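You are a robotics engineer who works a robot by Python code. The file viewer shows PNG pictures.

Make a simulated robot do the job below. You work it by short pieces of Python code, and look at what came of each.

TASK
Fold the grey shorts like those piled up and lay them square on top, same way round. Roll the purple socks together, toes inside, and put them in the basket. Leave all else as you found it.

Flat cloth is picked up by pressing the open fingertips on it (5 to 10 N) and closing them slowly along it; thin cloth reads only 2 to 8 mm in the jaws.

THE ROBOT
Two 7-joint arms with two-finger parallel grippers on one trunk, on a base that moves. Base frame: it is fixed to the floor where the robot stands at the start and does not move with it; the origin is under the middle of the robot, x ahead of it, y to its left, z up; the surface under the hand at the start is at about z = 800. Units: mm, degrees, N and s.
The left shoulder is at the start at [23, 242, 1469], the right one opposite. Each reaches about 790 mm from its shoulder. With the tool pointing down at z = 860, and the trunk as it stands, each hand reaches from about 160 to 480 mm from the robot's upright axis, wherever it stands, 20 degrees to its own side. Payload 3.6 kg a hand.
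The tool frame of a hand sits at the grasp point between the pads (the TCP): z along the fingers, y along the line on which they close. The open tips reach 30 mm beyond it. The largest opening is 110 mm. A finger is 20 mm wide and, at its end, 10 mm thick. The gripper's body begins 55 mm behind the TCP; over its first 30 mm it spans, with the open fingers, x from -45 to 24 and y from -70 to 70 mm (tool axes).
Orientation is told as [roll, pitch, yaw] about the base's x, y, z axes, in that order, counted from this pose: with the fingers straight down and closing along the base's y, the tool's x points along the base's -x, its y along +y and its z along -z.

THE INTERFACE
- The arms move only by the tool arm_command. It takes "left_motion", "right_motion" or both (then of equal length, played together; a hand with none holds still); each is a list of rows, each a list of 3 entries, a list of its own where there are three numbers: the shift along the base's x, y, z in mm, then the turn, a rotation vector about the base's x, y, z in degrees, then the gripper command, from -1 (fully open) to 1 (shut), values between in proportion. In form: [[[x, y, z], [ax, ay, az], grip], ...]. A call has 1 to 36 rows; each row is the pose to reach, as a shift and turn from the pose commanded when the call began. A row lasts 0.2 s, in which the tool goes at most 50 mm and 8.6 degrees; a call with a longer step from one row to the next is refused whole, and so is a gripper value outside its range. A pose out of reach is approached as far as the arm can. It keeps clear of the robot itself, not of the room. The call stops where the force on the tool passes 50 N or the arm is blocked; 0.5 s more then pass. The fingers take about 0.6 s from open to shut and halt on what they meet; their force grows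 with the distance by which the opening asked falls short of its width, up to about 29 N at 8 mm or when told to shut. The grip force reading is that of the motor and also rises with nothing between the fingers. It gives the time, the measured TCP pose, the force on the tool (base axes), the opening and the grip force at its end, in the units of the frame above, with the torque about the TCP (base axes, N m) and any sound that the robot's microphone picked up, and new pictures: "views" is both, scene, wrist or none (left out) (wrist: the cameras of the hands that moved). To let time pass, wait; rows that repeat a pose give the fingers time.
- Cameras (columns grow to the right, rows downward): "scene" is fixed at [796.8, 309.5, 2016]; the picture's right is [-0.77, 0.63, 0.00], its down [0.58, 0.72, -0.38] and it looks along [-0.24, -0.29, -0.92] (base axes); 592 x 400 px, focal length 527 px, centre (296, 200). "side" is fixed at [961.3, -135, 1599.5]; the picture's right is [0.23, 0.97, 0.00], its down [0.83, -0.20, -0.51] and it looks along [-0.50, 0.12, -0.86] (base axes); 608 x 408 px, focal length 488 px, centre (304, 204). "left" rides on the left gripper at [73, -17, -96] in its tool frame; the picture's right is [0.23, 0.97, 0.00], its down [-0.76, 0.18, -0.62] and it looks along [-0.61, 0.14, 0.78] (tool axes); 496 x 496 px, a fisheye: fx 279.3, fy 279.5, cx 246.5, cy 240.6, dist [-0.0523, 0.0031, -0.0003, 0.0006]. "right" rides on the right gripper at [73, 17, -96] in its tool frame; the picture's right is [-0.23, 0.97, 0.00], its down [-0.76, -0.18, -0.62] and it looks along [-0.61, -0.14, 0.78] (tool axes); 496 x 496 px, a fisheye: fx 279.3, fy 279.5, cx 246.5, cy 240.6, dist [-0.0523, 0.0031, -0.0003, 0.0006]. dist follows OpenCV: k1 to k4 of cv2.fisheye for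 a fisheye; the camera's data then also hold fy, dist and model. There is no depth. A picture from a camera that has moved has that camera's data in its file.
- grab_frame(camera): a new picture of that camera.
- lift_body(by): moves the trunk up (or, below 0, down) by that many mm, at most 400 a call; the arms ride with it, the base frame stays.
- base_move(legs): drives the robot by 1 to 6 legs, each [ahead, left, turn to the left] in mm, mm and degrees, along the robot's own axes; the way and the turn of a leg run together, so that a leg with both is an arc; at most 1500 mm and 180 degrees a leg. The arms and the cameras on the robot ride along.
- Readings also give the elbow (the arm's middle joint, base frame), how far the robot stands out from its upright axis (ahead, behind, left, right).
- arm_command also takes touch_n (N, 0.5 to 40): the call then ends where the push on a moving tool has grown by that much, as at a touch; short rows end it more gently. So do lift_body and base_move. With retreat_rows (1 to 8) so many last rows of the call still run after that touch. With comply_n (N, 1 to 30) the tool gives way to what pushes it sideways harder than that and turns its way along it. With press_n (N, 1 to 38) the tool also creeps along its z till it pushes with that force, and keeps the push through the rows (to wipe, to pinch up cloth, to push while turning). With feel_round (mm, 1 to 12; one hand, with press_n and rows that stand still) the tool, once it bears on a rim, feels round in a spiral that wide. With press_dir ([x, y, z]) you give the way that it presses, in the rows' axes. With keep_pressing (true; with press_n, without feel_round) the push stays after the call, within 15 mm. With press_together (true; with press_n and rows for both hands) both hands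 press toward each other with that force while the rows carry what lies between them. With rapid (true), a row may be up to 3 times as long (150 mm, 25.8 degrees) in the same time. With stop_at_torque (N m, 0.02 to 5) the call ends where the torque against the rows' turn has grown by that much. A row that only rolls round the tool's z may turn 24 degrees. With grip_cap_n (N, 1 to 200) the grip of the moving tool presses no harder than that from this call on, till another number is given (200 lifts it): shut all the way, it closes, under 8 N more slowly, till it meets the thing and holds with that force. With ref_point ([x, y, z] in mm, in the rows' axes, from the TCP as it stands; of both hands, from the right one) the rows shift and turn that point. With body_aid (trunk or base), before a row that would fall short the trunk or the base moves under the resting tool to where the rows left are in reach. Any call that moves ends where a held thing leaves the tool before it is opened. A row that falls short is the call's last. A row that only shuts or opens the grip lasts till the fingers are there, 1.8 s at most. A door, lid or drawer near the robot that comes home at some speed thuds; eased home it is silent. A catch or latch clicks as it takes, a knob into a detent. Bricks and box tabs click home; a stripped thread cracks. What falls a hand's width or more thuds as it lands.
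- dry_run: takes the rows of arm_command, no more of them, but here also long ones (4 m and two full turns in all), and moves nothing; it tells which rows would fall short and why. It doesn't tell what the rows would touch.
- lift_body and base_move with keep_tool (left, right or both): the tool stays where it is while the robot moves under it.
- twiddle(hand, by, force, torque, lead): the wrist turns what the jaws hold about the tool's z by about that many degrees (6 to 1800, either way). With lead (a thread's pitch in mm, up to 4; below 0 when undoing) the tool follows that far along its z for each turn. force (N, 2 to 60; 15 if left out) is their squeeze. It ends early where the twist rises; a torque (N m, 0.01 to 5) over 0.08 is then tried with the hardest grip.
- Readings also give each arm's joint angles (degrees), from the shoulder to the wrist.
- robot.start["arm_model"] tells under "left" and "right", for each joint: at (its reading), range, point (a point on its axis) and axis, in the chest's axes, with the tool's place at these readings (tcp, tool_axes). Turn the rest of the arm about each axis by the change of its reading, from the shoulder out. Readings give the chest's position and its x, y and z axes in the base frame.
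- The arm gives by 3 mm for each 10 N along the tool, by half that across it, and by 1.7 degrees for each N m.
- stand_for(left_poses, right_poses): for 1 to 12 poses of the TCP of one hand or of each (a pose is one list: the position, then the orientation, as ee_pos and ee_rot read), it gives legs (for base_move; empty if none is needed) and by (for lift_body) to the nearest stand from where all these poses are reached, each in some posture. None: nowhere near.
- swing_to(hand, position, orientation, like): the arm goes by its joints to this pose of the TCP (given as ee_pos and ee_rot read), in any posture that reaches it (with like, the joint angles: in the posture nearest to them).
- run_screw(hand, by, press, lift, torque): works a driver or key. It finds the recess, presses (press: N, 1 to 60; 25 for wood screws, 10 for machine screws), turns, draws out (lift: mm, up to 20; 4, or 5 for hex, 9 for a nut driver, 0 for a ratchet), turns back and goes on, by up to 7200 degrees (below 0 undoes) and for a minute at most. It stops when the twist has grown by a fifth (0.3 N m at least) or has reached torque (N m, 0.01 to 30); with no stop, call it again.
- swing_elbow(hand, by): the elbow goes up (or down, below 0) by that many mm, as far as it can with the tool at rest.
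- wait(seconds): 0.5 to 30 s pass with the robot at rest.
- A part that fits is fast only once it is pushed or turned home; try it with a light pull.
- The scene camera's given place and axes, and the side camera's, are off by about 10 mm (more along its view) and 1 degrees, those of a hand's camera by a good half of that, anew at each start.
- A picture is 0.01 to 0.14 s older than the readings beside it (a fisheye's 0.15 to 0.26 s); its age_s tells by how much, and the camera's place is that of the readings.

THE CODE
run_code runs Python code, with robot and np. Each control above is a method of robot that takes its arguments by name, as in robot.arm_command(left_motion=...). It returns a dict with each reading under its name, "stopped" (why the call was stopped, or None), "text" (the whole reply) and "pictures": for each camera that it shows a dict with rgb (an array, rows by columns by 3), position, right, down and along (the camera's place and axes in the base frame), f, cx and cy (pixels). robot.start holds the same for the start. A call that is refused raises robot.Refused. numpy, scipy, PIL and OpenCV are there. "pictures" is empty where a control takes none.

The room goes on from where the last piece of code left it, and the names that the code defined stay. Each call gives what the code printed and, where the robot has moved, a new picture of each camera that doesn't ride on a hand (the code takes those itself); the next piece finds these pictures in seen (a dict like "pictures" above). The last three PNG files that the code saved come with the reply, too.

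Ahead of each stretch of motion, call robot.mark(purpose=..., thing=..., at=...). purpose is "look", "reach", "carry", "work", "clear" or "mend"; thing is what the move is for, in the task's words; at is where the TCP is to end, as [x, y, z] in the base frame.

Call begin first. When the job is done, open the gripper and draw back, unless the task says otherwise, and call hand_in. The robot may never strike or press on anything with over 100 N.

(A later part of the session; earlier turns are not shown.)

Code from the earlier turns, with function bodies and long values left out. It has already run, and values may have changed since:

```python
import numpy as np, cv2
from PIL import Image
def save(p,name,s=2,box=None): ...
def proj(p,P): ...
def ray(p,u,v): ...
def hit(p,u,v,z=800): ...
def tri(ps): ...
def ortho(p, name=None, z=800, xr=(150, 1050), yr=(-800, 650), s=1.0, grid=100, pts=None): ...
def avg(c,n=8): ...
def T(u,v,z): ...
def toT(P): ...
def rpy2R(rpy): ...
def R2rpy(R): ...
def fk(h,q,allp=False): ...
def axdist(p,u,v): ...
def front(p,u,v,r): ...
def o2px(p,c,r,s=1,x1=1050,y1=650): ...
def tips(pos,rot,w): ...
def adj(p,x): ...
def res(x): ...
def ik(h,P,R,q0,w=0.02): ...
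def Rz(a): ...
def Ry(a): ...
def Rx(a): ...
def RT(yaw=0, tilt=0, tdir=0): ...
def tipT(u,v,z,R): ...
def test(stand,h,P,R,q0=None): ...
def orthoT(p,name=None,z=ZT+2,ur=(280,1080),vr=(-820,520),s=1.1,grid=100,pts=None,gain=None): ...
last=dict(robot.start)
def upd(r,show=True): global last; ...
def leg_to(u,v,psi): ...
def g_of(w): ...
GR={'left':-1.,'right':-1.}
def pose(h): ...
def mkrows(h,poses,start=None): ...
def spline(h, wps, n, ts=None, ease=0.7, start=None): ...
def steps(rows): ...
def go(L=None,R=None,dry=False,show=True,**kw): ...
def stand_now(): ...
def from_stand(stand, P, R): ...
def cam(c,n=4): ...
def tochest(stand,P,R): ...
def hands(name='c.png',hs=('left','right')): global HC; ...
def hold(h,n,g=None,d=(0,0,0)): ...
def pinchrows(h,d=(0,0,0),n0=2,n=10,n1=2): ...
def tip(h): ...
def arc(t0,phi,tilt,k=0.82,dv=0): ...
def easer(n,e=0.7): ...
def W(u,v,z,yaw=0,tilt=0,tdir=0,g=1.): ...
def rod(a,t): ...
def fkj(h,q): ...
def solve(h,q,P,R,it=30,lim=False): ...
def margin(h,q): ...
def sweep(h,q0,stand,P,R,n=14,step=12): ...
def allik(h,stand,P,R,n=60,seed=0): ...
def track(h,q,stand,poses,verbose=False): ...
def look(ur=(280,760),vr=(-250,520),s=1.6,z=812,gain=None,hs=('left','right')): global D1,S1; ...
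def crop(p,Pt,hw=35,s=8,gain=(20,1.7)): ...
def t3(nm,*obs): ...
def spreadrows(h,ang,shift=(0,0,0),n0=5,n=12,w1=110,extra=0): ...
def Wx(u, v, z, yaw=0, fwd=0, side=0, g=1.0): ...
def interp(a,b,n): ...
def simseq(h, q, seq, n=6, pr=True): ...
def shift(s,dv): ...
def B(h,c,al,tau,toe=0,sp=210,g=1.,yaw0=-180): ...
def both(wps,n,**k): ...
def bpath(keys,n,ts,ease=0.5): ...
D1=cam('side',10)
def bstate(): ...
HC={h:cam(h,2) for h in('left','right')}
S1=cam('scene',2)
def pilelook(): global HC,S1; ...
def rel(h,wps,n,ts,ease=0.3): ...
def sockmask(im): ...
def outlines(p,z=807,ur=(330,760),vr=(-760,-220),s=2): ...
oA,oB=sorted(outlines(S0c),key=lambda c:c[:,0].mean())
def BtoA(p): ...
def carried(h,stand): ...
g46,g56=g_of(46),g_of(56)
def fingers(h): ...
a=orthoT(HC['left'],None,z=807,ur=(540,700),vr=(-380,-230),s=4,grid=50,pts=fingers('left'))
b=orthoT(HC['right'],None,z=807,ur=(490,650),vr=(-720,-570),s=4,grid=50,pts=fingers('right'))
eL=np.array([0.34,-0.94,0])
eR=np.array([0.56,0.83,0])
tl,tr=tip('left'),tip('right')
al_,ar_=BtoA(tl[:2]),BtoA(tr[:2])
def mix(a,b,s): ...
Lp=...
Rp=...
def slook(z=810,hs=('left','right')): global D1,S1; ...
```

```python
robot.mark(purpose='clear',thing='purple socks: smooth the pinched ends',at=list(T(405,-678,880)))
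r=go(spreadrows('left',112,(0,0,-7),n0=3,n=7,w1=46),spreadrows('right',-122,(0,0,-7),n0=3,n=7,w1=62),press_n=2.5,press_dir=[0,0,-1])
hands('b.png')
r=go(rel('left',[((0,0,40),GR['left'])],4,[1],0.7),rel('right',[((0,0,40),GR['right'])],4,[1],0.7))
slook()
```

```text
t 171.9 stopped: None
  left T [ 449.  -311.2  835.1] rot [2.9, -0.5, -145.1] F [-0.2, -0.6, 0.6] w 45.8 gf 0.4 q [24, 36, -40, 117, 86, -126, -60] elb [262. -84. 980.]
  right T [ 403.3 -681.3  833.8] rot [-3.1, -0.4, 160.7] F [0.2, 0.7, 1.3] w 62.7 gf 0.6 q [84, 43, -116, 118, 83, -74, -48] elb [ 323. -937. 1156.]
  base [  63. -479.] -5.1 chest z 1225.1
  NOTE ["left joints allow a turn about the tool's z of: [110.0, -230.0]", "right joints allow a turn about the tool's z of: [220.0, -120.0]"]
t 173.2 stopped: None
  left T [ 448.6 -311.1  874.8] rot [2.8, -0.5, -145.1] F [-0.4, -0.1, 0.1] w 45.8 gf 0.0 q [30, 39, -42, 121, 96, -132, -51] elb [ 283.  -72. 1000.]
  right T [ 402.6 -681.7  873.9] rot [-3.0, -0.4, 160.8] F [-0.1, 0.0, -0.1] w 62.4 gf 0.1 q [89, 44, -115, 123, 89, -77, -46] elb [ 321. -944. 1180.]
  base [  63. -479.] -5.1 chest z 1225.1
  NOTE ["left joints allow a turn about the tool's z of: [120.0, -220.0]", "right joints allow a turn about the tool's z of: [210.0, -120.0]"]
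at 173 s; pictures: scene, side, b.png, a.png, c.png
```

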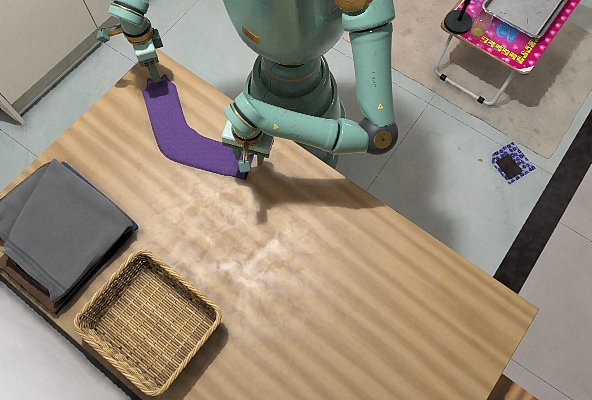

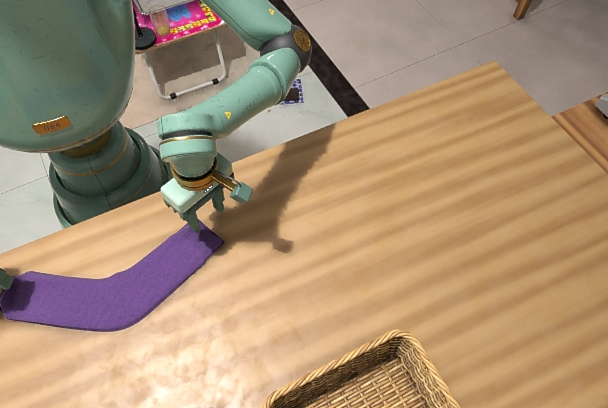

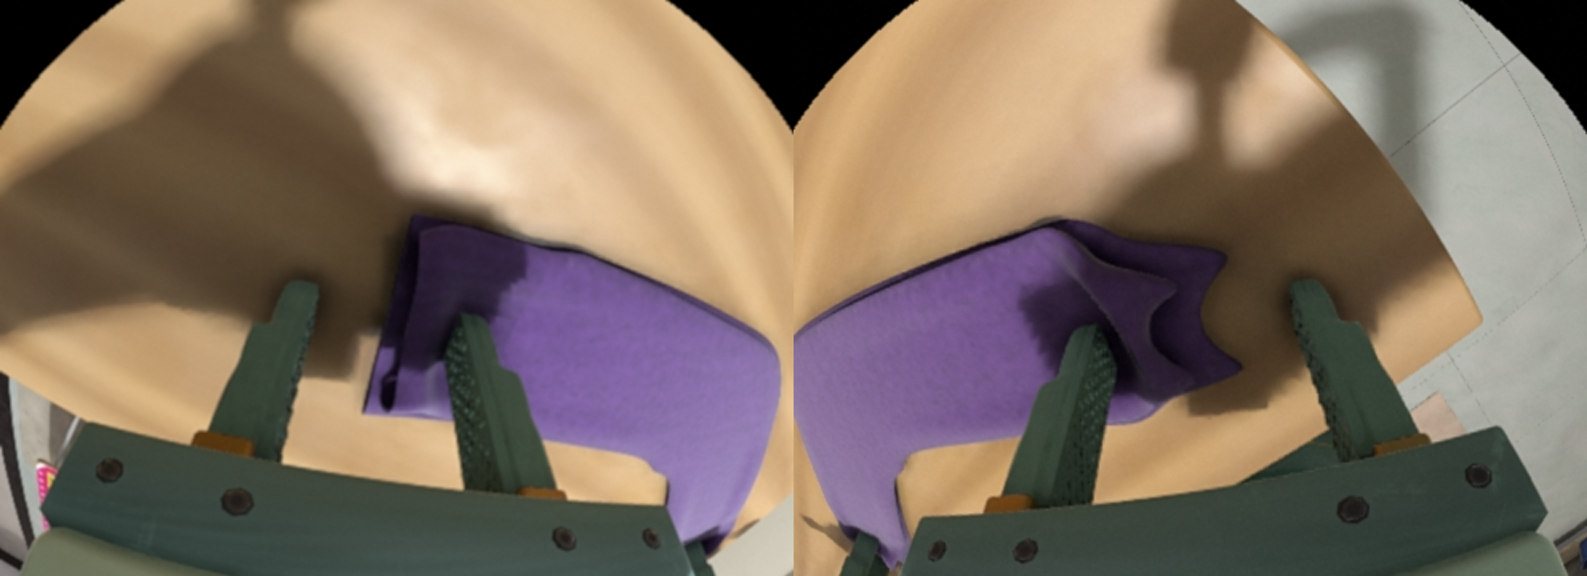

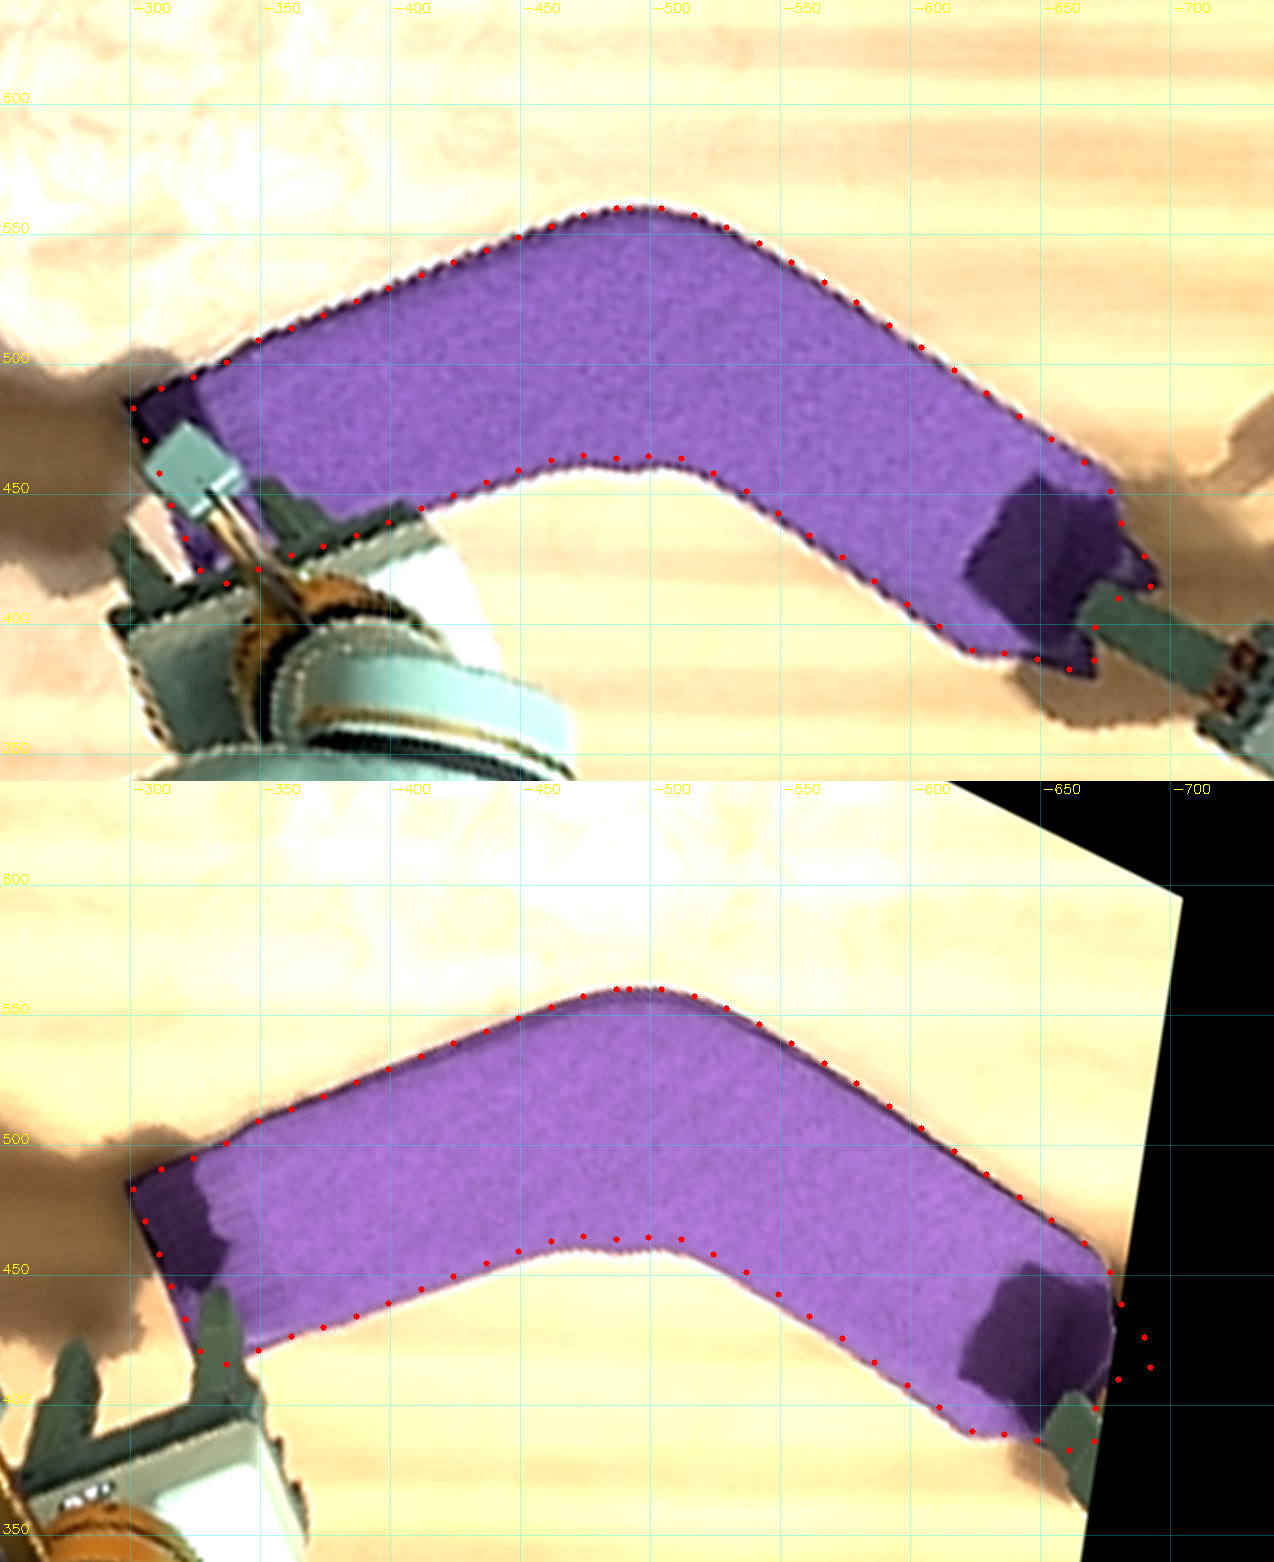

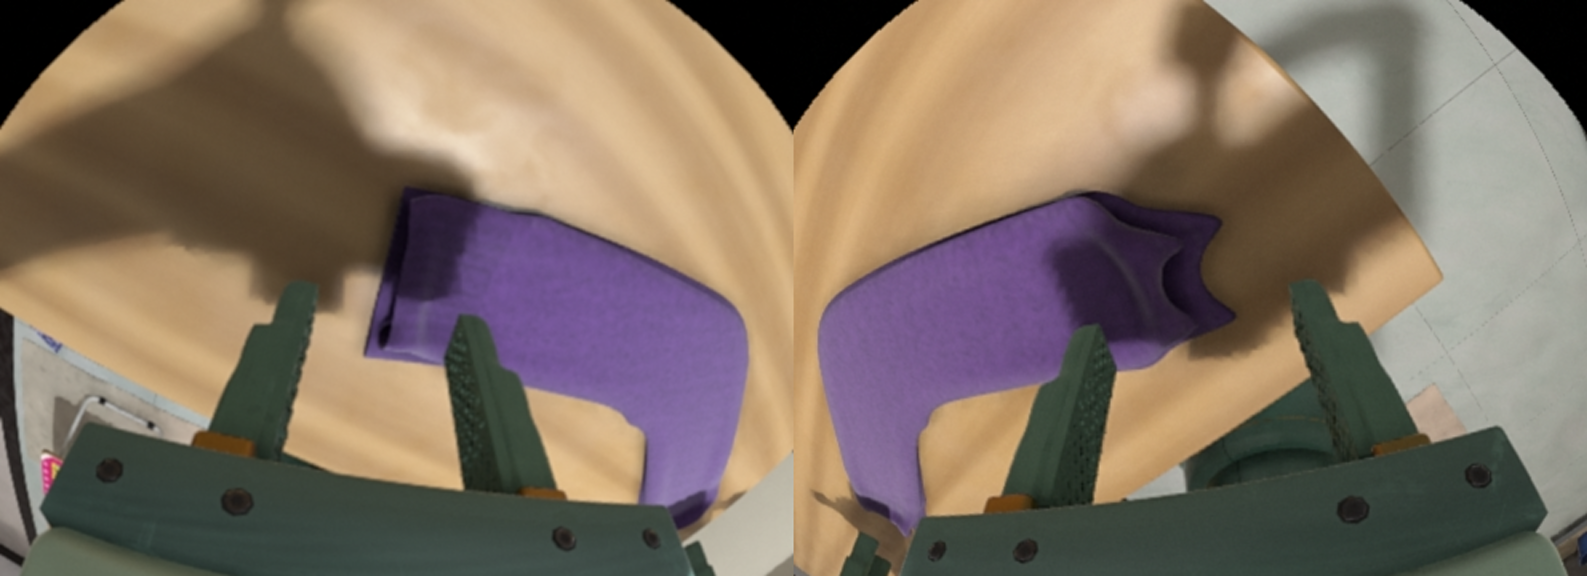

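```python
sn=stand_now()
def FL(p,z,ang,lean,g=1.):
    # left hand at tip point p, closing along direction ang (deg, table axes), wrist leaned toward +ang by lean
    return W(p[0],p[1],z,ang-270,lean,ang+180,g)
for stn in [sn,(63,-540,-5,1225),(63,-480,-20,1225)]:
    print(stn)
    simseq('left',last['left_joint angles'],[(stn,carried('left',stn)),(stn,FL((408,-668),850,58,-4)),(stn,FL((408,-668),805,58,-4)),(stn,FL((440,-620),825,58,60)),(stn,FL((460,-580),805,58,-15)),(stn,FL((500,-520),830,58,60)),(stn,FL((490,-520),805,85,-20)),(stn,FL((500,-440),840,112,60)),(stn,FL((470,-370),850,112,60))],n=4)
```

```text
(np.float64(63.204255941964526), np.float64(-478.8879222018683), -5.1, 1225.1)
    left (4, [68, -19, -89, 68, 97, -113, -83], [385, -393, 1088])
    left (3, [63, -20, -91, 62, 89, -107, -89], [370, -396, 1067])
    left (16, [45, 7, -58, 66, 120, -83, -151], [351, -246, 987])
    left (14, [65, -9, -91, 71, 91, -119, -84], [394, -345, 1063])
    left (21, [44, 11, -41, 60, 125, -106, -151], [352, -219, 989])
    left (18, [69, -5, -93, 67, 101, -123, -62], [410, -322, 1077])
    left (33, [35, 50, -67, 110, 70, -21, -106], [278, -31, 1034])
    left (28, [37, 65, -74, 116, 95, -11, -133], [254, 20, 1092])
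(63, -540, -5, 1225)
    left (17, [68, -6, -90, 85, 99, -116, -77], [408, -392, 1078])
    left (16, [63, -7, -91, 80, 91, -111, -83], [392, -393, 1053])
    left (24, [38, 14, -49, 74, 120, -93, -148], [327, -267, 971])
    left (26, [64, 3, -91, 86, 92, -122, -80], [406, -342, 1054])
    left (24, [40, 17, -34, 64, 128, -114, -148], [338, -246, 983])
    left (30, [71, 7, -96, 81, 103, -121, -60], [424, -321, 1083])
    left (31, [28, 58, -58, 109, 99, -22, -135], [247, -62, 1052])
    left (31, [-8, 49, -11, 113, 108, -51, -141], [141, -72, 1012])
(63, -480, -20, 1225)
    left (23, [70, 0, -88, 86, 100, -115, -68], [454, -397, 1082])
    left (22, [64, -1, -89, 81, 92, -110, -74], [438, -396, 1057])
    left (26, [33, 24, -47, 85, 115, -78, -146], [378, -221, 969])
    left (32, [68, 9, -93, 89, 97, -119, -69], [466, -346, 1070])
    left (21, [32, 33, -37, 80, 129, -92, -151], [384, -173, 988])
    left (39, [70, 16, -93, 87, 106, -122, -48], [479, -314, 1081])
    left (21, [13, 66, -52, 119, 24, -10, -64], [328, -25, 1079])
    left (21, [-20, 75, -26, 123, 16, 2, -64], [289, 13, 1130])
at 173 s; pictures: none, as the robot has not moved
```

```python
import inspect
slook()
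Image.fromarray(cv2.resize(np.hstack([np.asarray(S1['rgb'])[:400],np.asarray(D1['rgb'])[:400]]).astype(np.uint8),None,fx=1.5,fy=1.5,interpolation=cv2.INTER_CUBIC)).save('b.png')
print(stand_now(),tip('left'),tip('right'))
print(last['text'] if 'text' in last else last.keys())
```

```text
(np.float64(63.204255941964526), np.float64(-478.8879222018683), -5.1, 1225.1) [ 448.87195087 -312.52203174  844.83695682] [ 403.23424801 -680.2447533   843.94184403]
t: 173.2
left_ee_pos: [507.4, -201.3, 874.8]
left_ee_rot: [2.8, -0.5, -145.1]
left_contact_force: [-0.4, -0.1, 0.1]
left_wrist_torque: [0.02, -0.04, 0.0]
left_grip_width: 45.8
left_grasp_force: 0.0
left_joint angles: [30.5, 39.4, -42.1, 121.4, 96.2, -131.6, -50.9]
left_elbow: [292.0, -6.0, 1000.0]
right_ee_pos: [546.6, -572.7, 873.9]
right_ee_rot: [-3.0, -0.4, 160.8]
right_contact_force: [-0.1, 0.0, -0.1]
right_wrist_torque: [-0.01, 0.01, -0.01]
right_grip_width: 62.4
right_grasp_force: 0.1
right_joint angles: [89.2, 44.5, -114.8, 123.2, 88.9, -77.4, -46.5]
right_elbow: [526.9, -846.9, 1180.0]
left joints allow a turn about the tool's z of: [120.0, -220.0]
right joints allow a turn about the tool's z of: [210.0, -120.0]
trunk travel left (down, up): [-339.0, 424.0]
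robot x, y, heading: [170.1, -452.1, 8.0]
stands out: [450.0, 300.0, 500.0, 510.0]
chest position: [210.8, -446.2, 1225.1]
chest axes: [[0.9836, 0.1386, -0.1156], [-0.1395, 0.9902, 0.0], [0.1145, 0.0162, 0.9933]]
at 173 s; pictures: a.png, c.png, b.png
```

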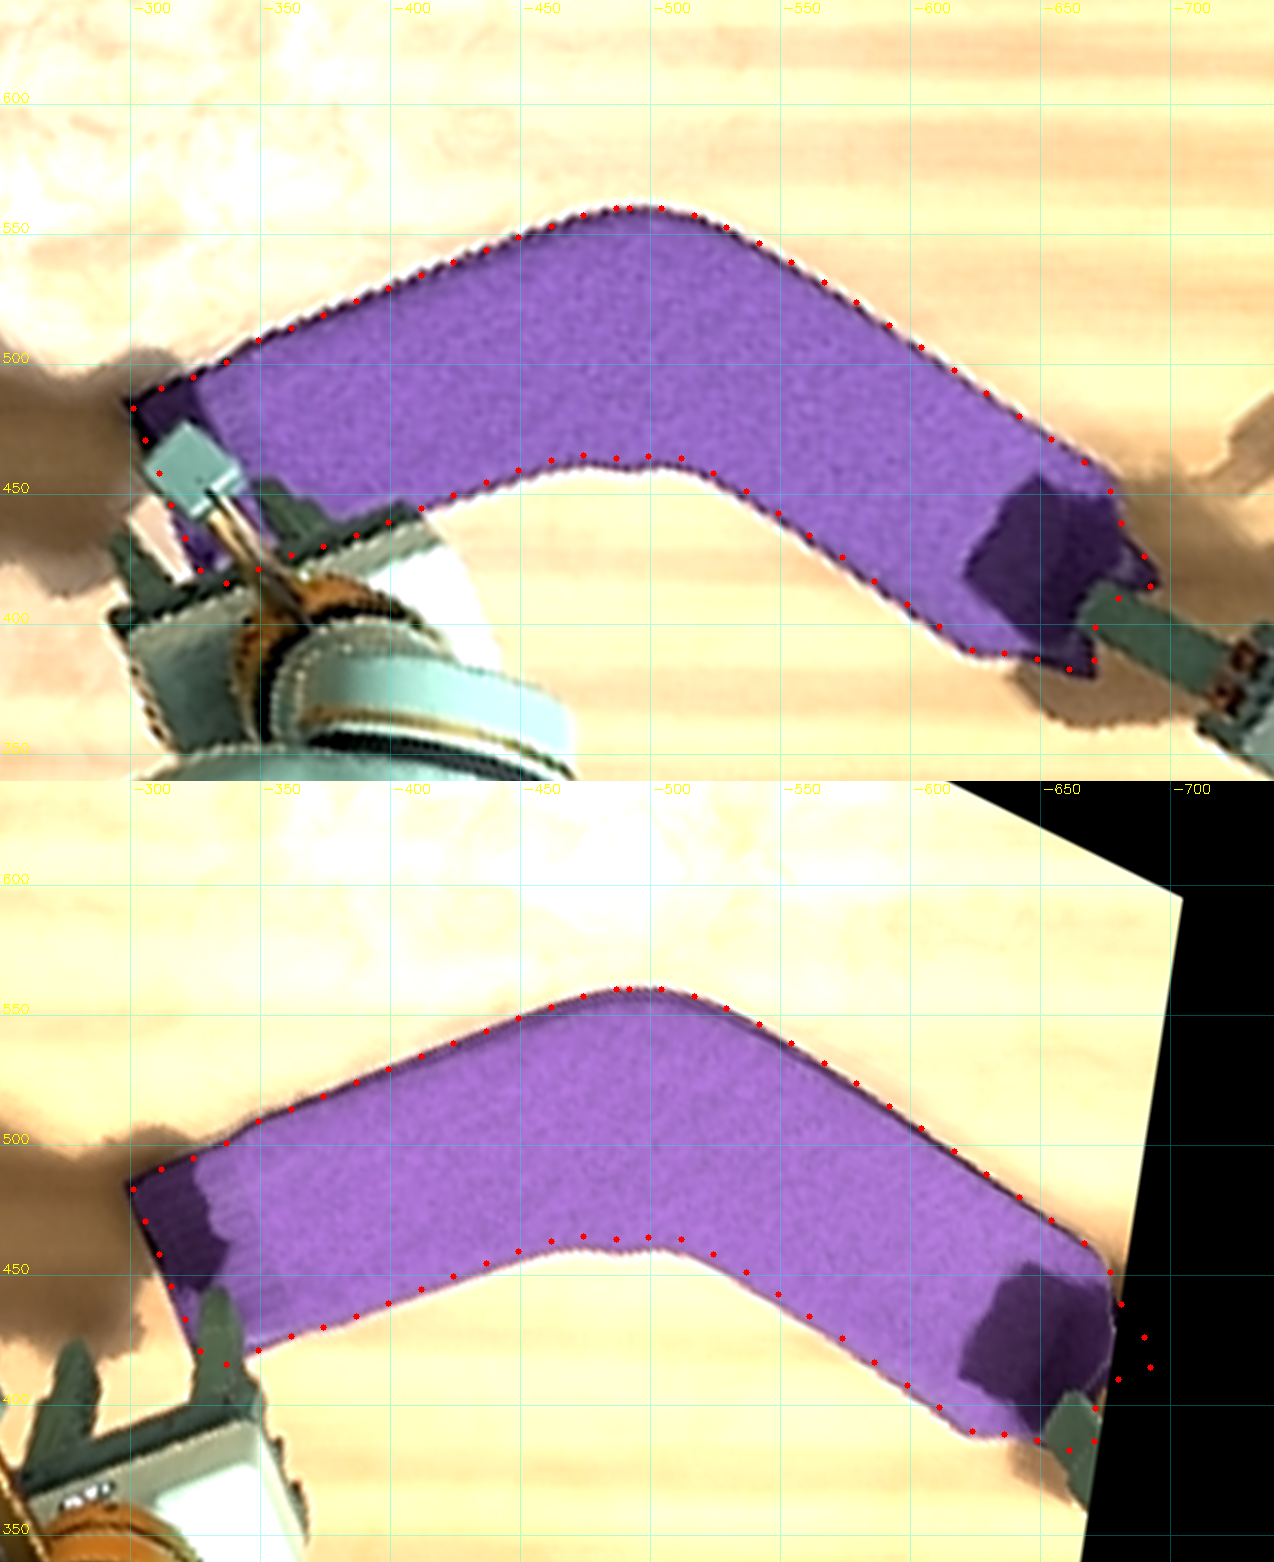

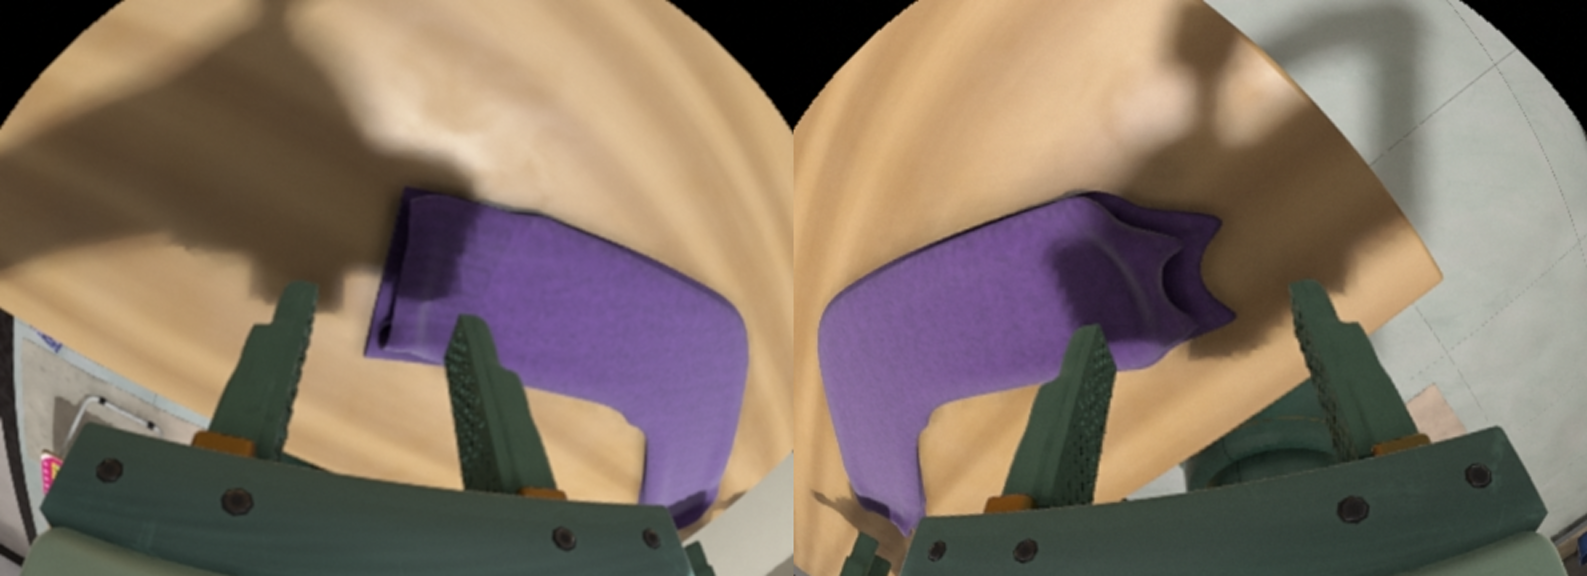

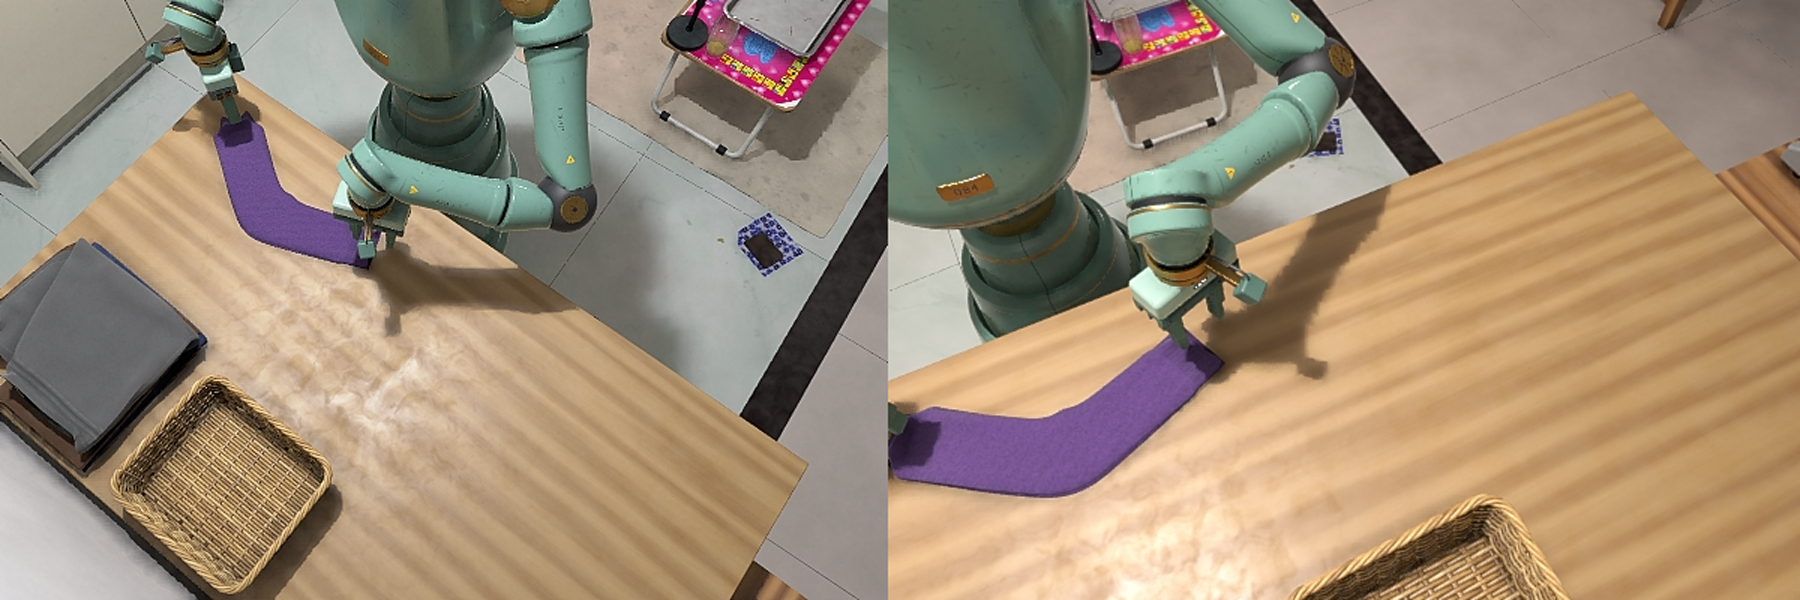

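```python
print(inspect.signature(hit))
for px in [(0,88),(50,42),(98,2),(22,125)]:
    print(px,np.round(toT(hit(S1,*px,0))))
e=np.array([np.cos(np.radians(58)),np.sin(np.radians(58))]);nn=np.array([e[1],-e[0]])
notch=np.array([405.,-675.])
st=(63,-480,-20,1225.1)
print('carried',[np.round(toT(carried(h,st)[0])) for h in('left','right')])
qL=last['left_joint angles'];qR=last['right_joint angles']
seq=[(st,carried('left',st)),(st,FL(notch+8*e,850,58,-4)),(st,FL(notch+8*e,802,58,-4)),(st,FL(notch+28*e,802,58,-4)),(st,FL(notch+45*e,825,58,35)),(st,FL(notch+62*e,825,58,62))]
simseq('left',qL,seq);
for pk in [W(400,-850,890,-222),W(370,-860,890,-227),W(330,-860,890,-227)]:
    simseq('right',qR,[(st,carried('right',st)),(st,pk)]);
orthoT(HC['right'],'c.png',z=805,ur=(340,500),vr=(-740,-580),s=5,grid=20,pts=oA[::10]);
```

```text
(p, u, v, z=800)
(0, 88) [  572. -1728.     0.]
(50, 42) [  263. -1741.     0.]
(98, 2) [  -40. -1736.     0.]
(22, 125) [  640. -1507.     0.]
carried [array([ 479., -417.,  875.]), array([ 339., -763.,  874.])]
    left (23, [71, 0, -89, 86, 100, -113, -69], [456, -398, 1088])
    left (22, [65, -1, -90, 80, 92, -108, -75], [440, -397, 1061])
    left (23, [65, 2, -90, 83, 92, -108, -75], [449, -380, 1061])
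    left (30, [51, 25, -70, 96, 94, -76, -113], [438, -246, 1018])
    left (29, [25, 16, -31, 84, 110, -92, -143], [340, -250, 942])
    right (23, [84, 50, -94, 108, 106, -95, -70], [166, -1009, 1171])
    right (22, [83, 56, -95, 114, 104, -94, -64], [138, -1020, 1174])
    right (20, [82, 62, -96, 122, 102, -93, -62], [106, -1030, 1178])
at 173 s; pictures: c.png
```

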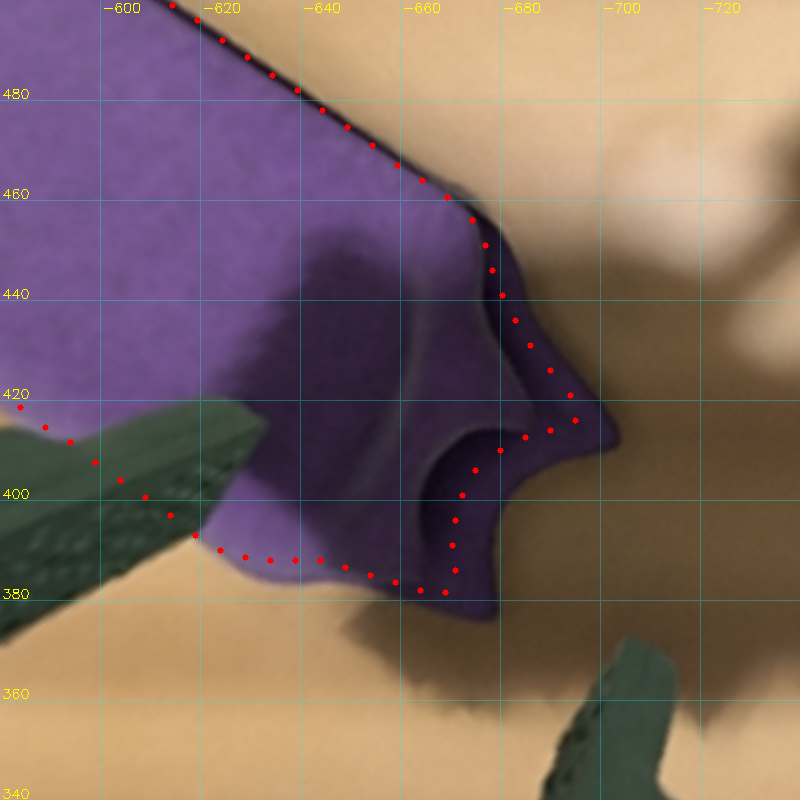

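```python
notch=np.array([401.,-676.])
p1=notch+6*e
tgt=FL(p1,802,58,-4,g_of(52))
robot.mark(purpose='reach',thing='purple socks',at=[float(x) for x in tgt[0]])
r=robot.base_move(legs=[leg_to(63,-480,-20)]);upd(r)
L=spline('left',[FL(notch+90*e+np.array([-12,8]),856,58,-2,g_of(50)),FL(p1,842,58,-4,g_of(52))],13)
R=spline('right',[W(335,-880,885,-227,g=GR['right'])],10);R+=[R[-1]]*3
go(L,R,dry=True)
```

```text
t 174.6 stopped: None
  left T [ 478.8 -417.4  874.5] rot [2.8, -0.6, -160.1] F [-0.5, 0.1, 0.3] w 45.8 gf 0.0 q [30, 39, -42, 121, 96, -132, -51] elb [ 380. -144. 1000.]
  right T [ 338.8 -763.4  873.4] rot [-3.0, -0.4, 145.7] F [0.0, 0.1, -0.2] w 62.4 gf 0.0 q [89, 44, -115, 123, 89, -77, -46] elb [ 192. -996. 1180.]
  base [  62. -476.] -20.3 chest z 1225.0
{'left_motion': (np.float64(27.7), np.float64(6.5)), 'right_motion': (np.float64(16.6), np.float64(0.4))} every row is in reach
at 175 s; pictures: scene, side
```

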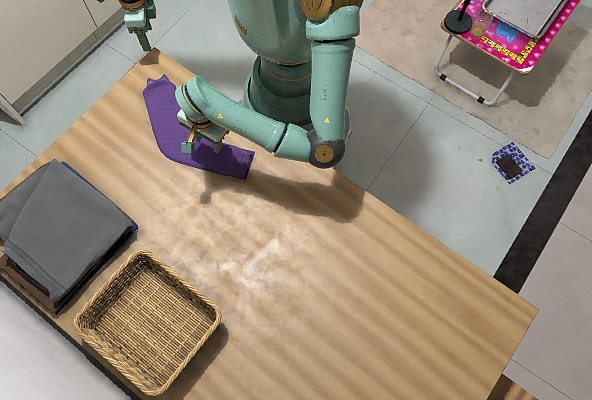

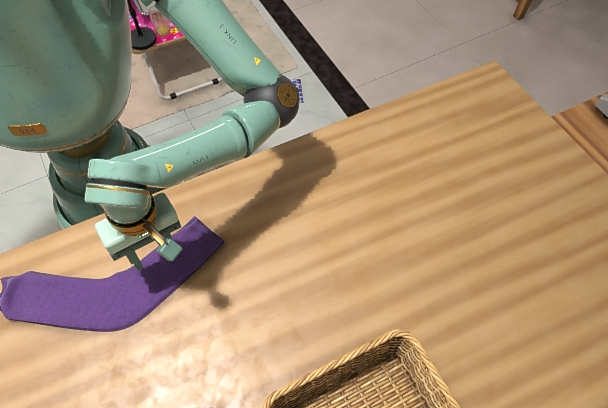

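```python
go(L,R)
def rlook(c=None,z=806,hw=90,hs=('left',),pts=None):
    global S1,D1,HC
    S1=cam('scene',4);D1=cam('side',4);HC={h:cam(h,3) for h in hs}
    c=tip('left')[:2] if c is None else c
    ur=(round(c[0]-hw,-1),round(c[0]+hw,-1));vr=(round(c[1]-hw,-1),round(c[1]+hw,-1))
    ur=(int(ur[0]),int(ur[0]+2*hw));vr=(int(vr[0]),int(vr[0]+2*hw))
    pts=np.array(fingers('left')) if pts is None else pts
    a=[orthoT(p,None,z=z,ur=ur,vr=vr,s=540/(2*hw),grid=20,gain=g,pts=pts) for p,g in((S1,(10,1.4)),(D1,(10,1.4)),(HC['left'],(0,1.5)))]
    Image.fromarray(np.hstack([np.asarray(x) for x in a])).save('a.png')
    im=np.hstack([np.clip(np.asarray(HC[h]['rgb'],float)[40:330,60:440]*1.4,0,255) for h in hs]).astype(np.uint8)
    Image.fromarray(cv2.resize(im,None,fx=3/len(hs)**.7,fy=3/len(hs)**.7,interpolation=cv2.INTER_CUBIC)).save('c.png')
rlook();print(tip('left'),fingers('left'))
```

```text
t 177.7 stopped: None
  left T [ 402.8 -673.4  872.1] rot [-4.2, 0.0, 161.0] F [-0.5, -0.2, -0.1] w 51.8 gf 0.1 q [53, -4, -70, 85, 92, -136, -66] elb [ 402. -399. 1016.]
  right T [ 334.7 -880.4  914.9] rot [-0.3, -0.1, 146.2] F [0.1, 0.1, -0.1] w 62.4 gf 0.1 q [97, 61, -114, 119, 102, -82, -70] elb [  111. -1032.  1212.]
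  base [  62. -476.] -20.3 chest z 1224.7
  NOTE ["left joints allow a turn about the tool's z of: [100.0, -240.0]", "right joints allow a turn about the tool's z of: [240.0, -100.0]"]
[ 404.01713421 -671.57054321  842.18056568] [array([ 409.27217675, -644.37502125]), array([ 426.21461518, -655.00299284]), array([ 381.81965323, -688.13809358]), array([ 398.76209166, -698.76606517])]
at 178 s; pictures: scene, side, a.png, c.png
```

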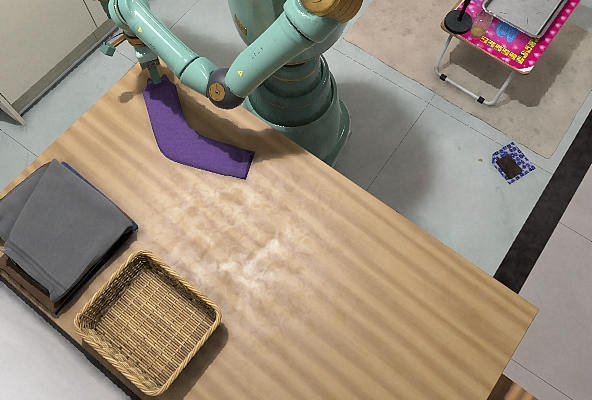

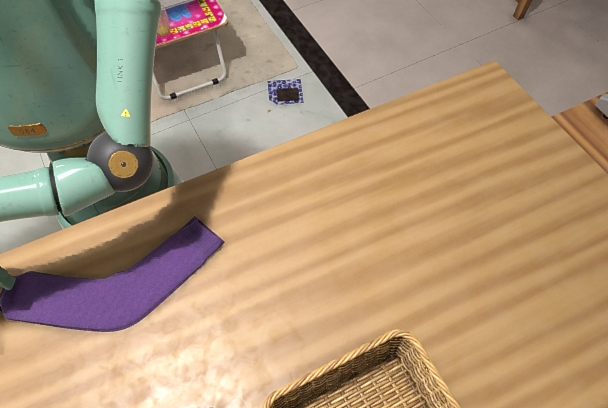

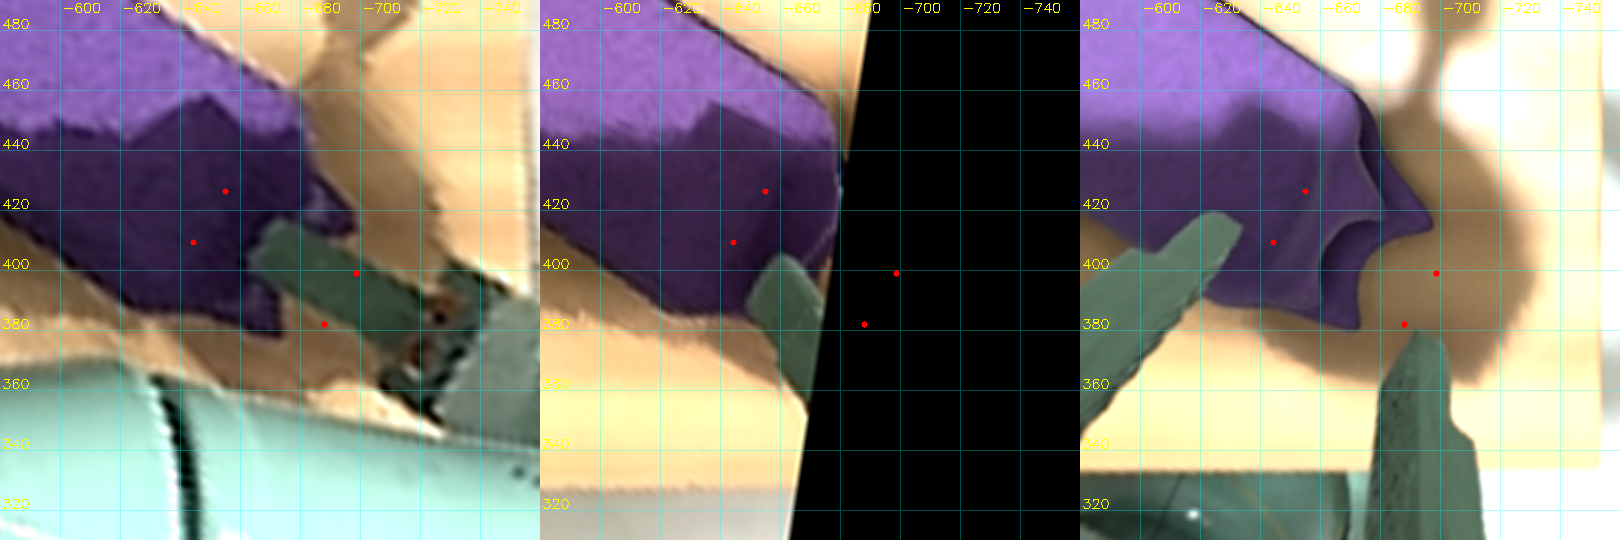

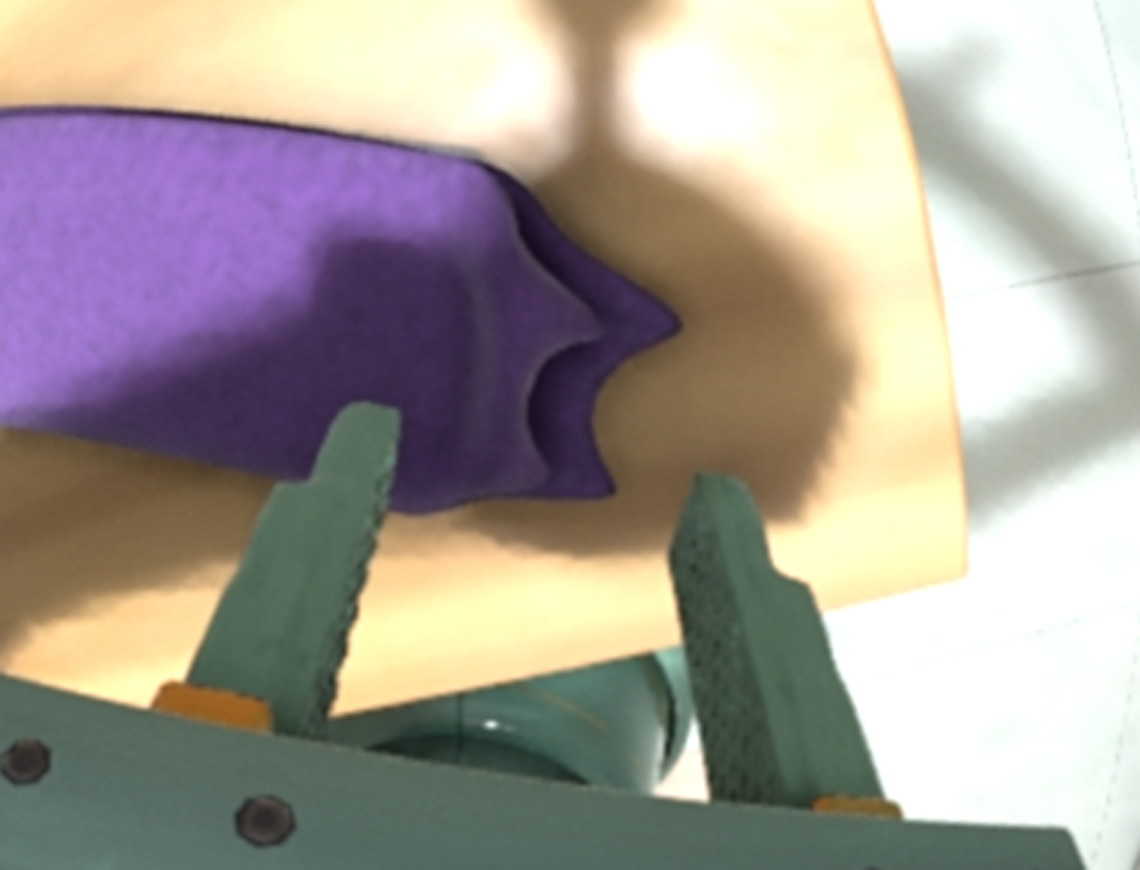

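```python
notch=np.array([402.,-674.])
p1=notch+8*e
go(spline('left',[FL(p1,808,58,-4,g_of(52))],5))
go(pinchrows('left',d=(*(24*e),0),n0=4,n=10,n1=2),press_n=6,press_dir=[0,0,-1])
rlook();print(tip('left'),(tip('left')[:2]-notch)@e)
```

```text
t 178.9 stopped: None
  left T [ 405.2 -668.3  837.9] rot [-4.1, 0.0, 161.0] F [-0.3, -0.4, 0.0] w 51.8 gf 0.1 q [50, -3, -70, 82, 84, -130, -73] elb [ 392. -391. 1002.]
  right T [ 334.6 -880.4  914.8] rot [-0.3, -0.1, 146.2] F [0.0, 0.1, -0.1] w 62.4 gf 0.0 q [97, 61, -114, 119, 102, -82, -70] elb [  111. -1032.  1212.]
  base [  62. -476.] -20.3 chest z 1224.7
  NOTE ["left joints allow a turn about the tool's z of: [100.0, -190.0]"]
t 182.3 stopped: None
  left T [ 416.7 -649.7  833.7] rot [-3.9, 0.2, 161.2] F [-0.9, -2.1, 5.9] w 5.8 gf 3.7 q [49, 0, -70, 85, 84, -129, -75] elb [ 399. -372.  999.]
  right T [ 334.1 -880.5  914.9] rot [-0.4, -0.1, 146.2] F [0.0, 0.0, 0.0] w 62.4 gf 0.1 q [97, 61, -114, 119, 102, -82, -70] elb [  111. -1032.  1212.]
  base [  62. -476.] -20.3 chest z 1224.8
  NOTE ["left joints allow a turn about the tool's z of: [90.0, -220.0]"]
[ 417.86666337 -647.97501932  803.76965398] 30.4784858951171
at 182 s; pictures: scene, side, a.png, c.png
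```

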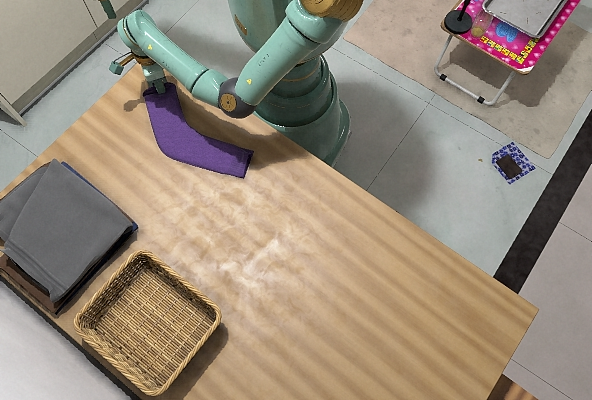

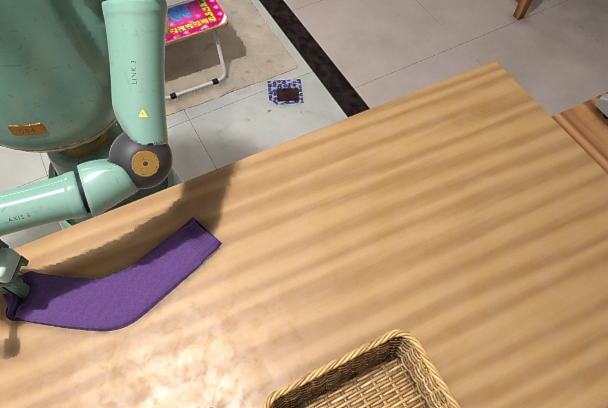

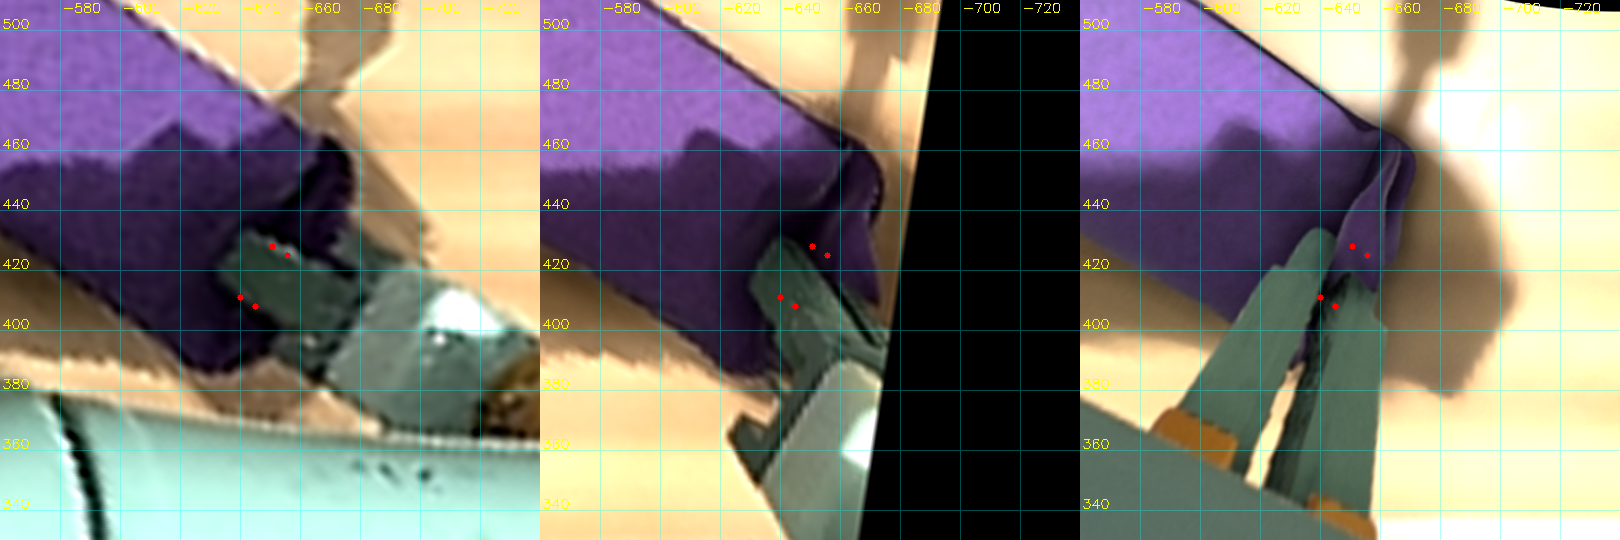

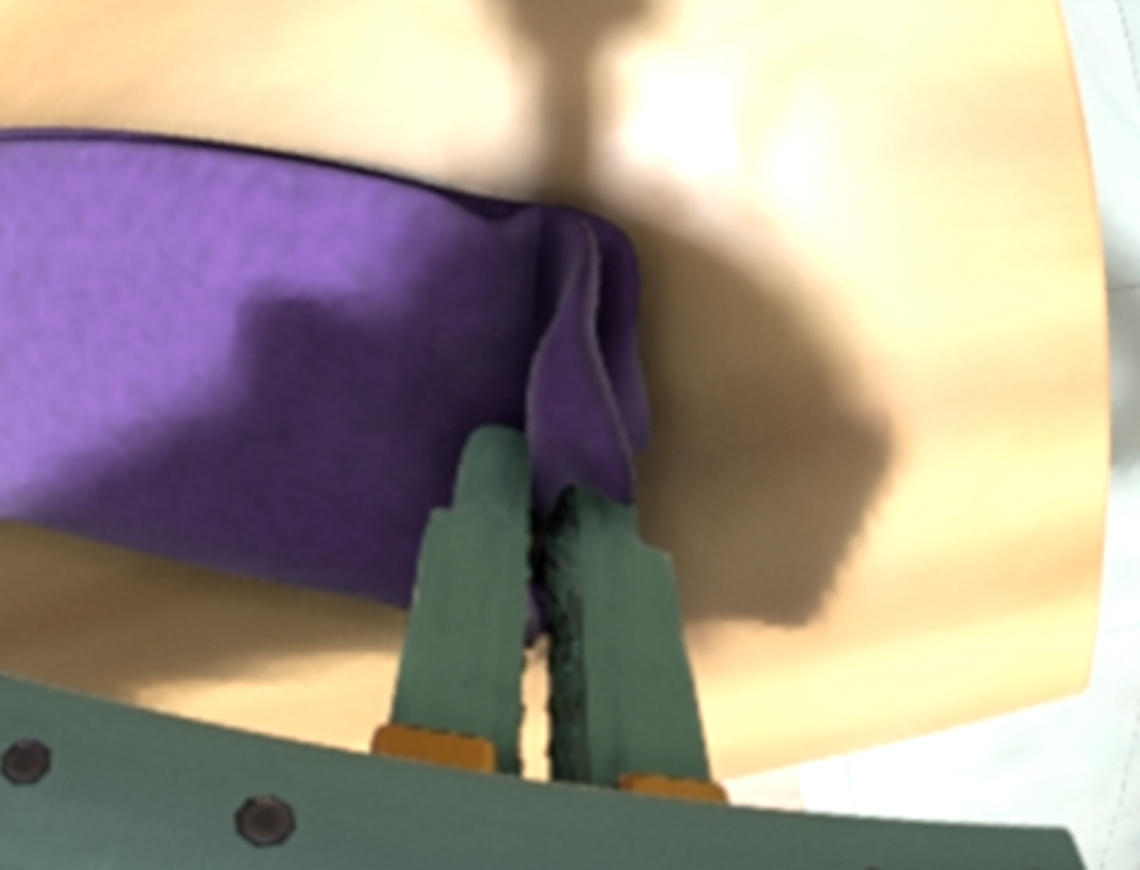

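```python
def SP(s,o=None,d=None): 
    o=notch if o is None else o; d=e if d is None else d
    return o+s*d
wp=[FL(SP(40),825,58,4),FL(SP(56),838,58,24),FL(SP(72),835,58,44),FL(SP(82),825,58,55)]
L=spline('left',wp,14,ts=[.22,.5,.78,1],ease=.5)
go(L,dry=True)
robot.mark(purpose='work',thing='purple socks',at=[float(x) for x in wp[-1][0]])
go(L,touch_n=None) if False else go(L)
rlook();print(tip('left'),(tip('left')[:2]-notch)@e)
```

```text
{'left_motion': (np.float64(9.2), np.float64(6.8))} every row is in reach
t 185.6 stopped: None
  left T [ 460. -582.  840.] rot [55.0, 0.1, 161.1] F [-0.1, -0.9, 0.5] w 3.8 gf 29.1 q [26, 19, -33, 89, 107, -93, -137] elb [ 350. -234.  949.]
  right T [ 334.5 -880.3  914.9] rot [-0.3, -0.1, 146.2] F [0.0, 0.0, -0.1] w 62.4 gf 0.0 q [97, 61, -114, 119, 102, -82, -70] elb [  111. -1032.  1212.]
  base [  62. -476.] -20.3 chest z 1224.5
  NOTE ["left joints allow a turn about the tool's z of: [40.0, -350.0]"]
[ 446.96270405 -602.85270033  822.79273312] 84.16293507849728
at 187 s; pictures: scene, side, a.png, c.png
```

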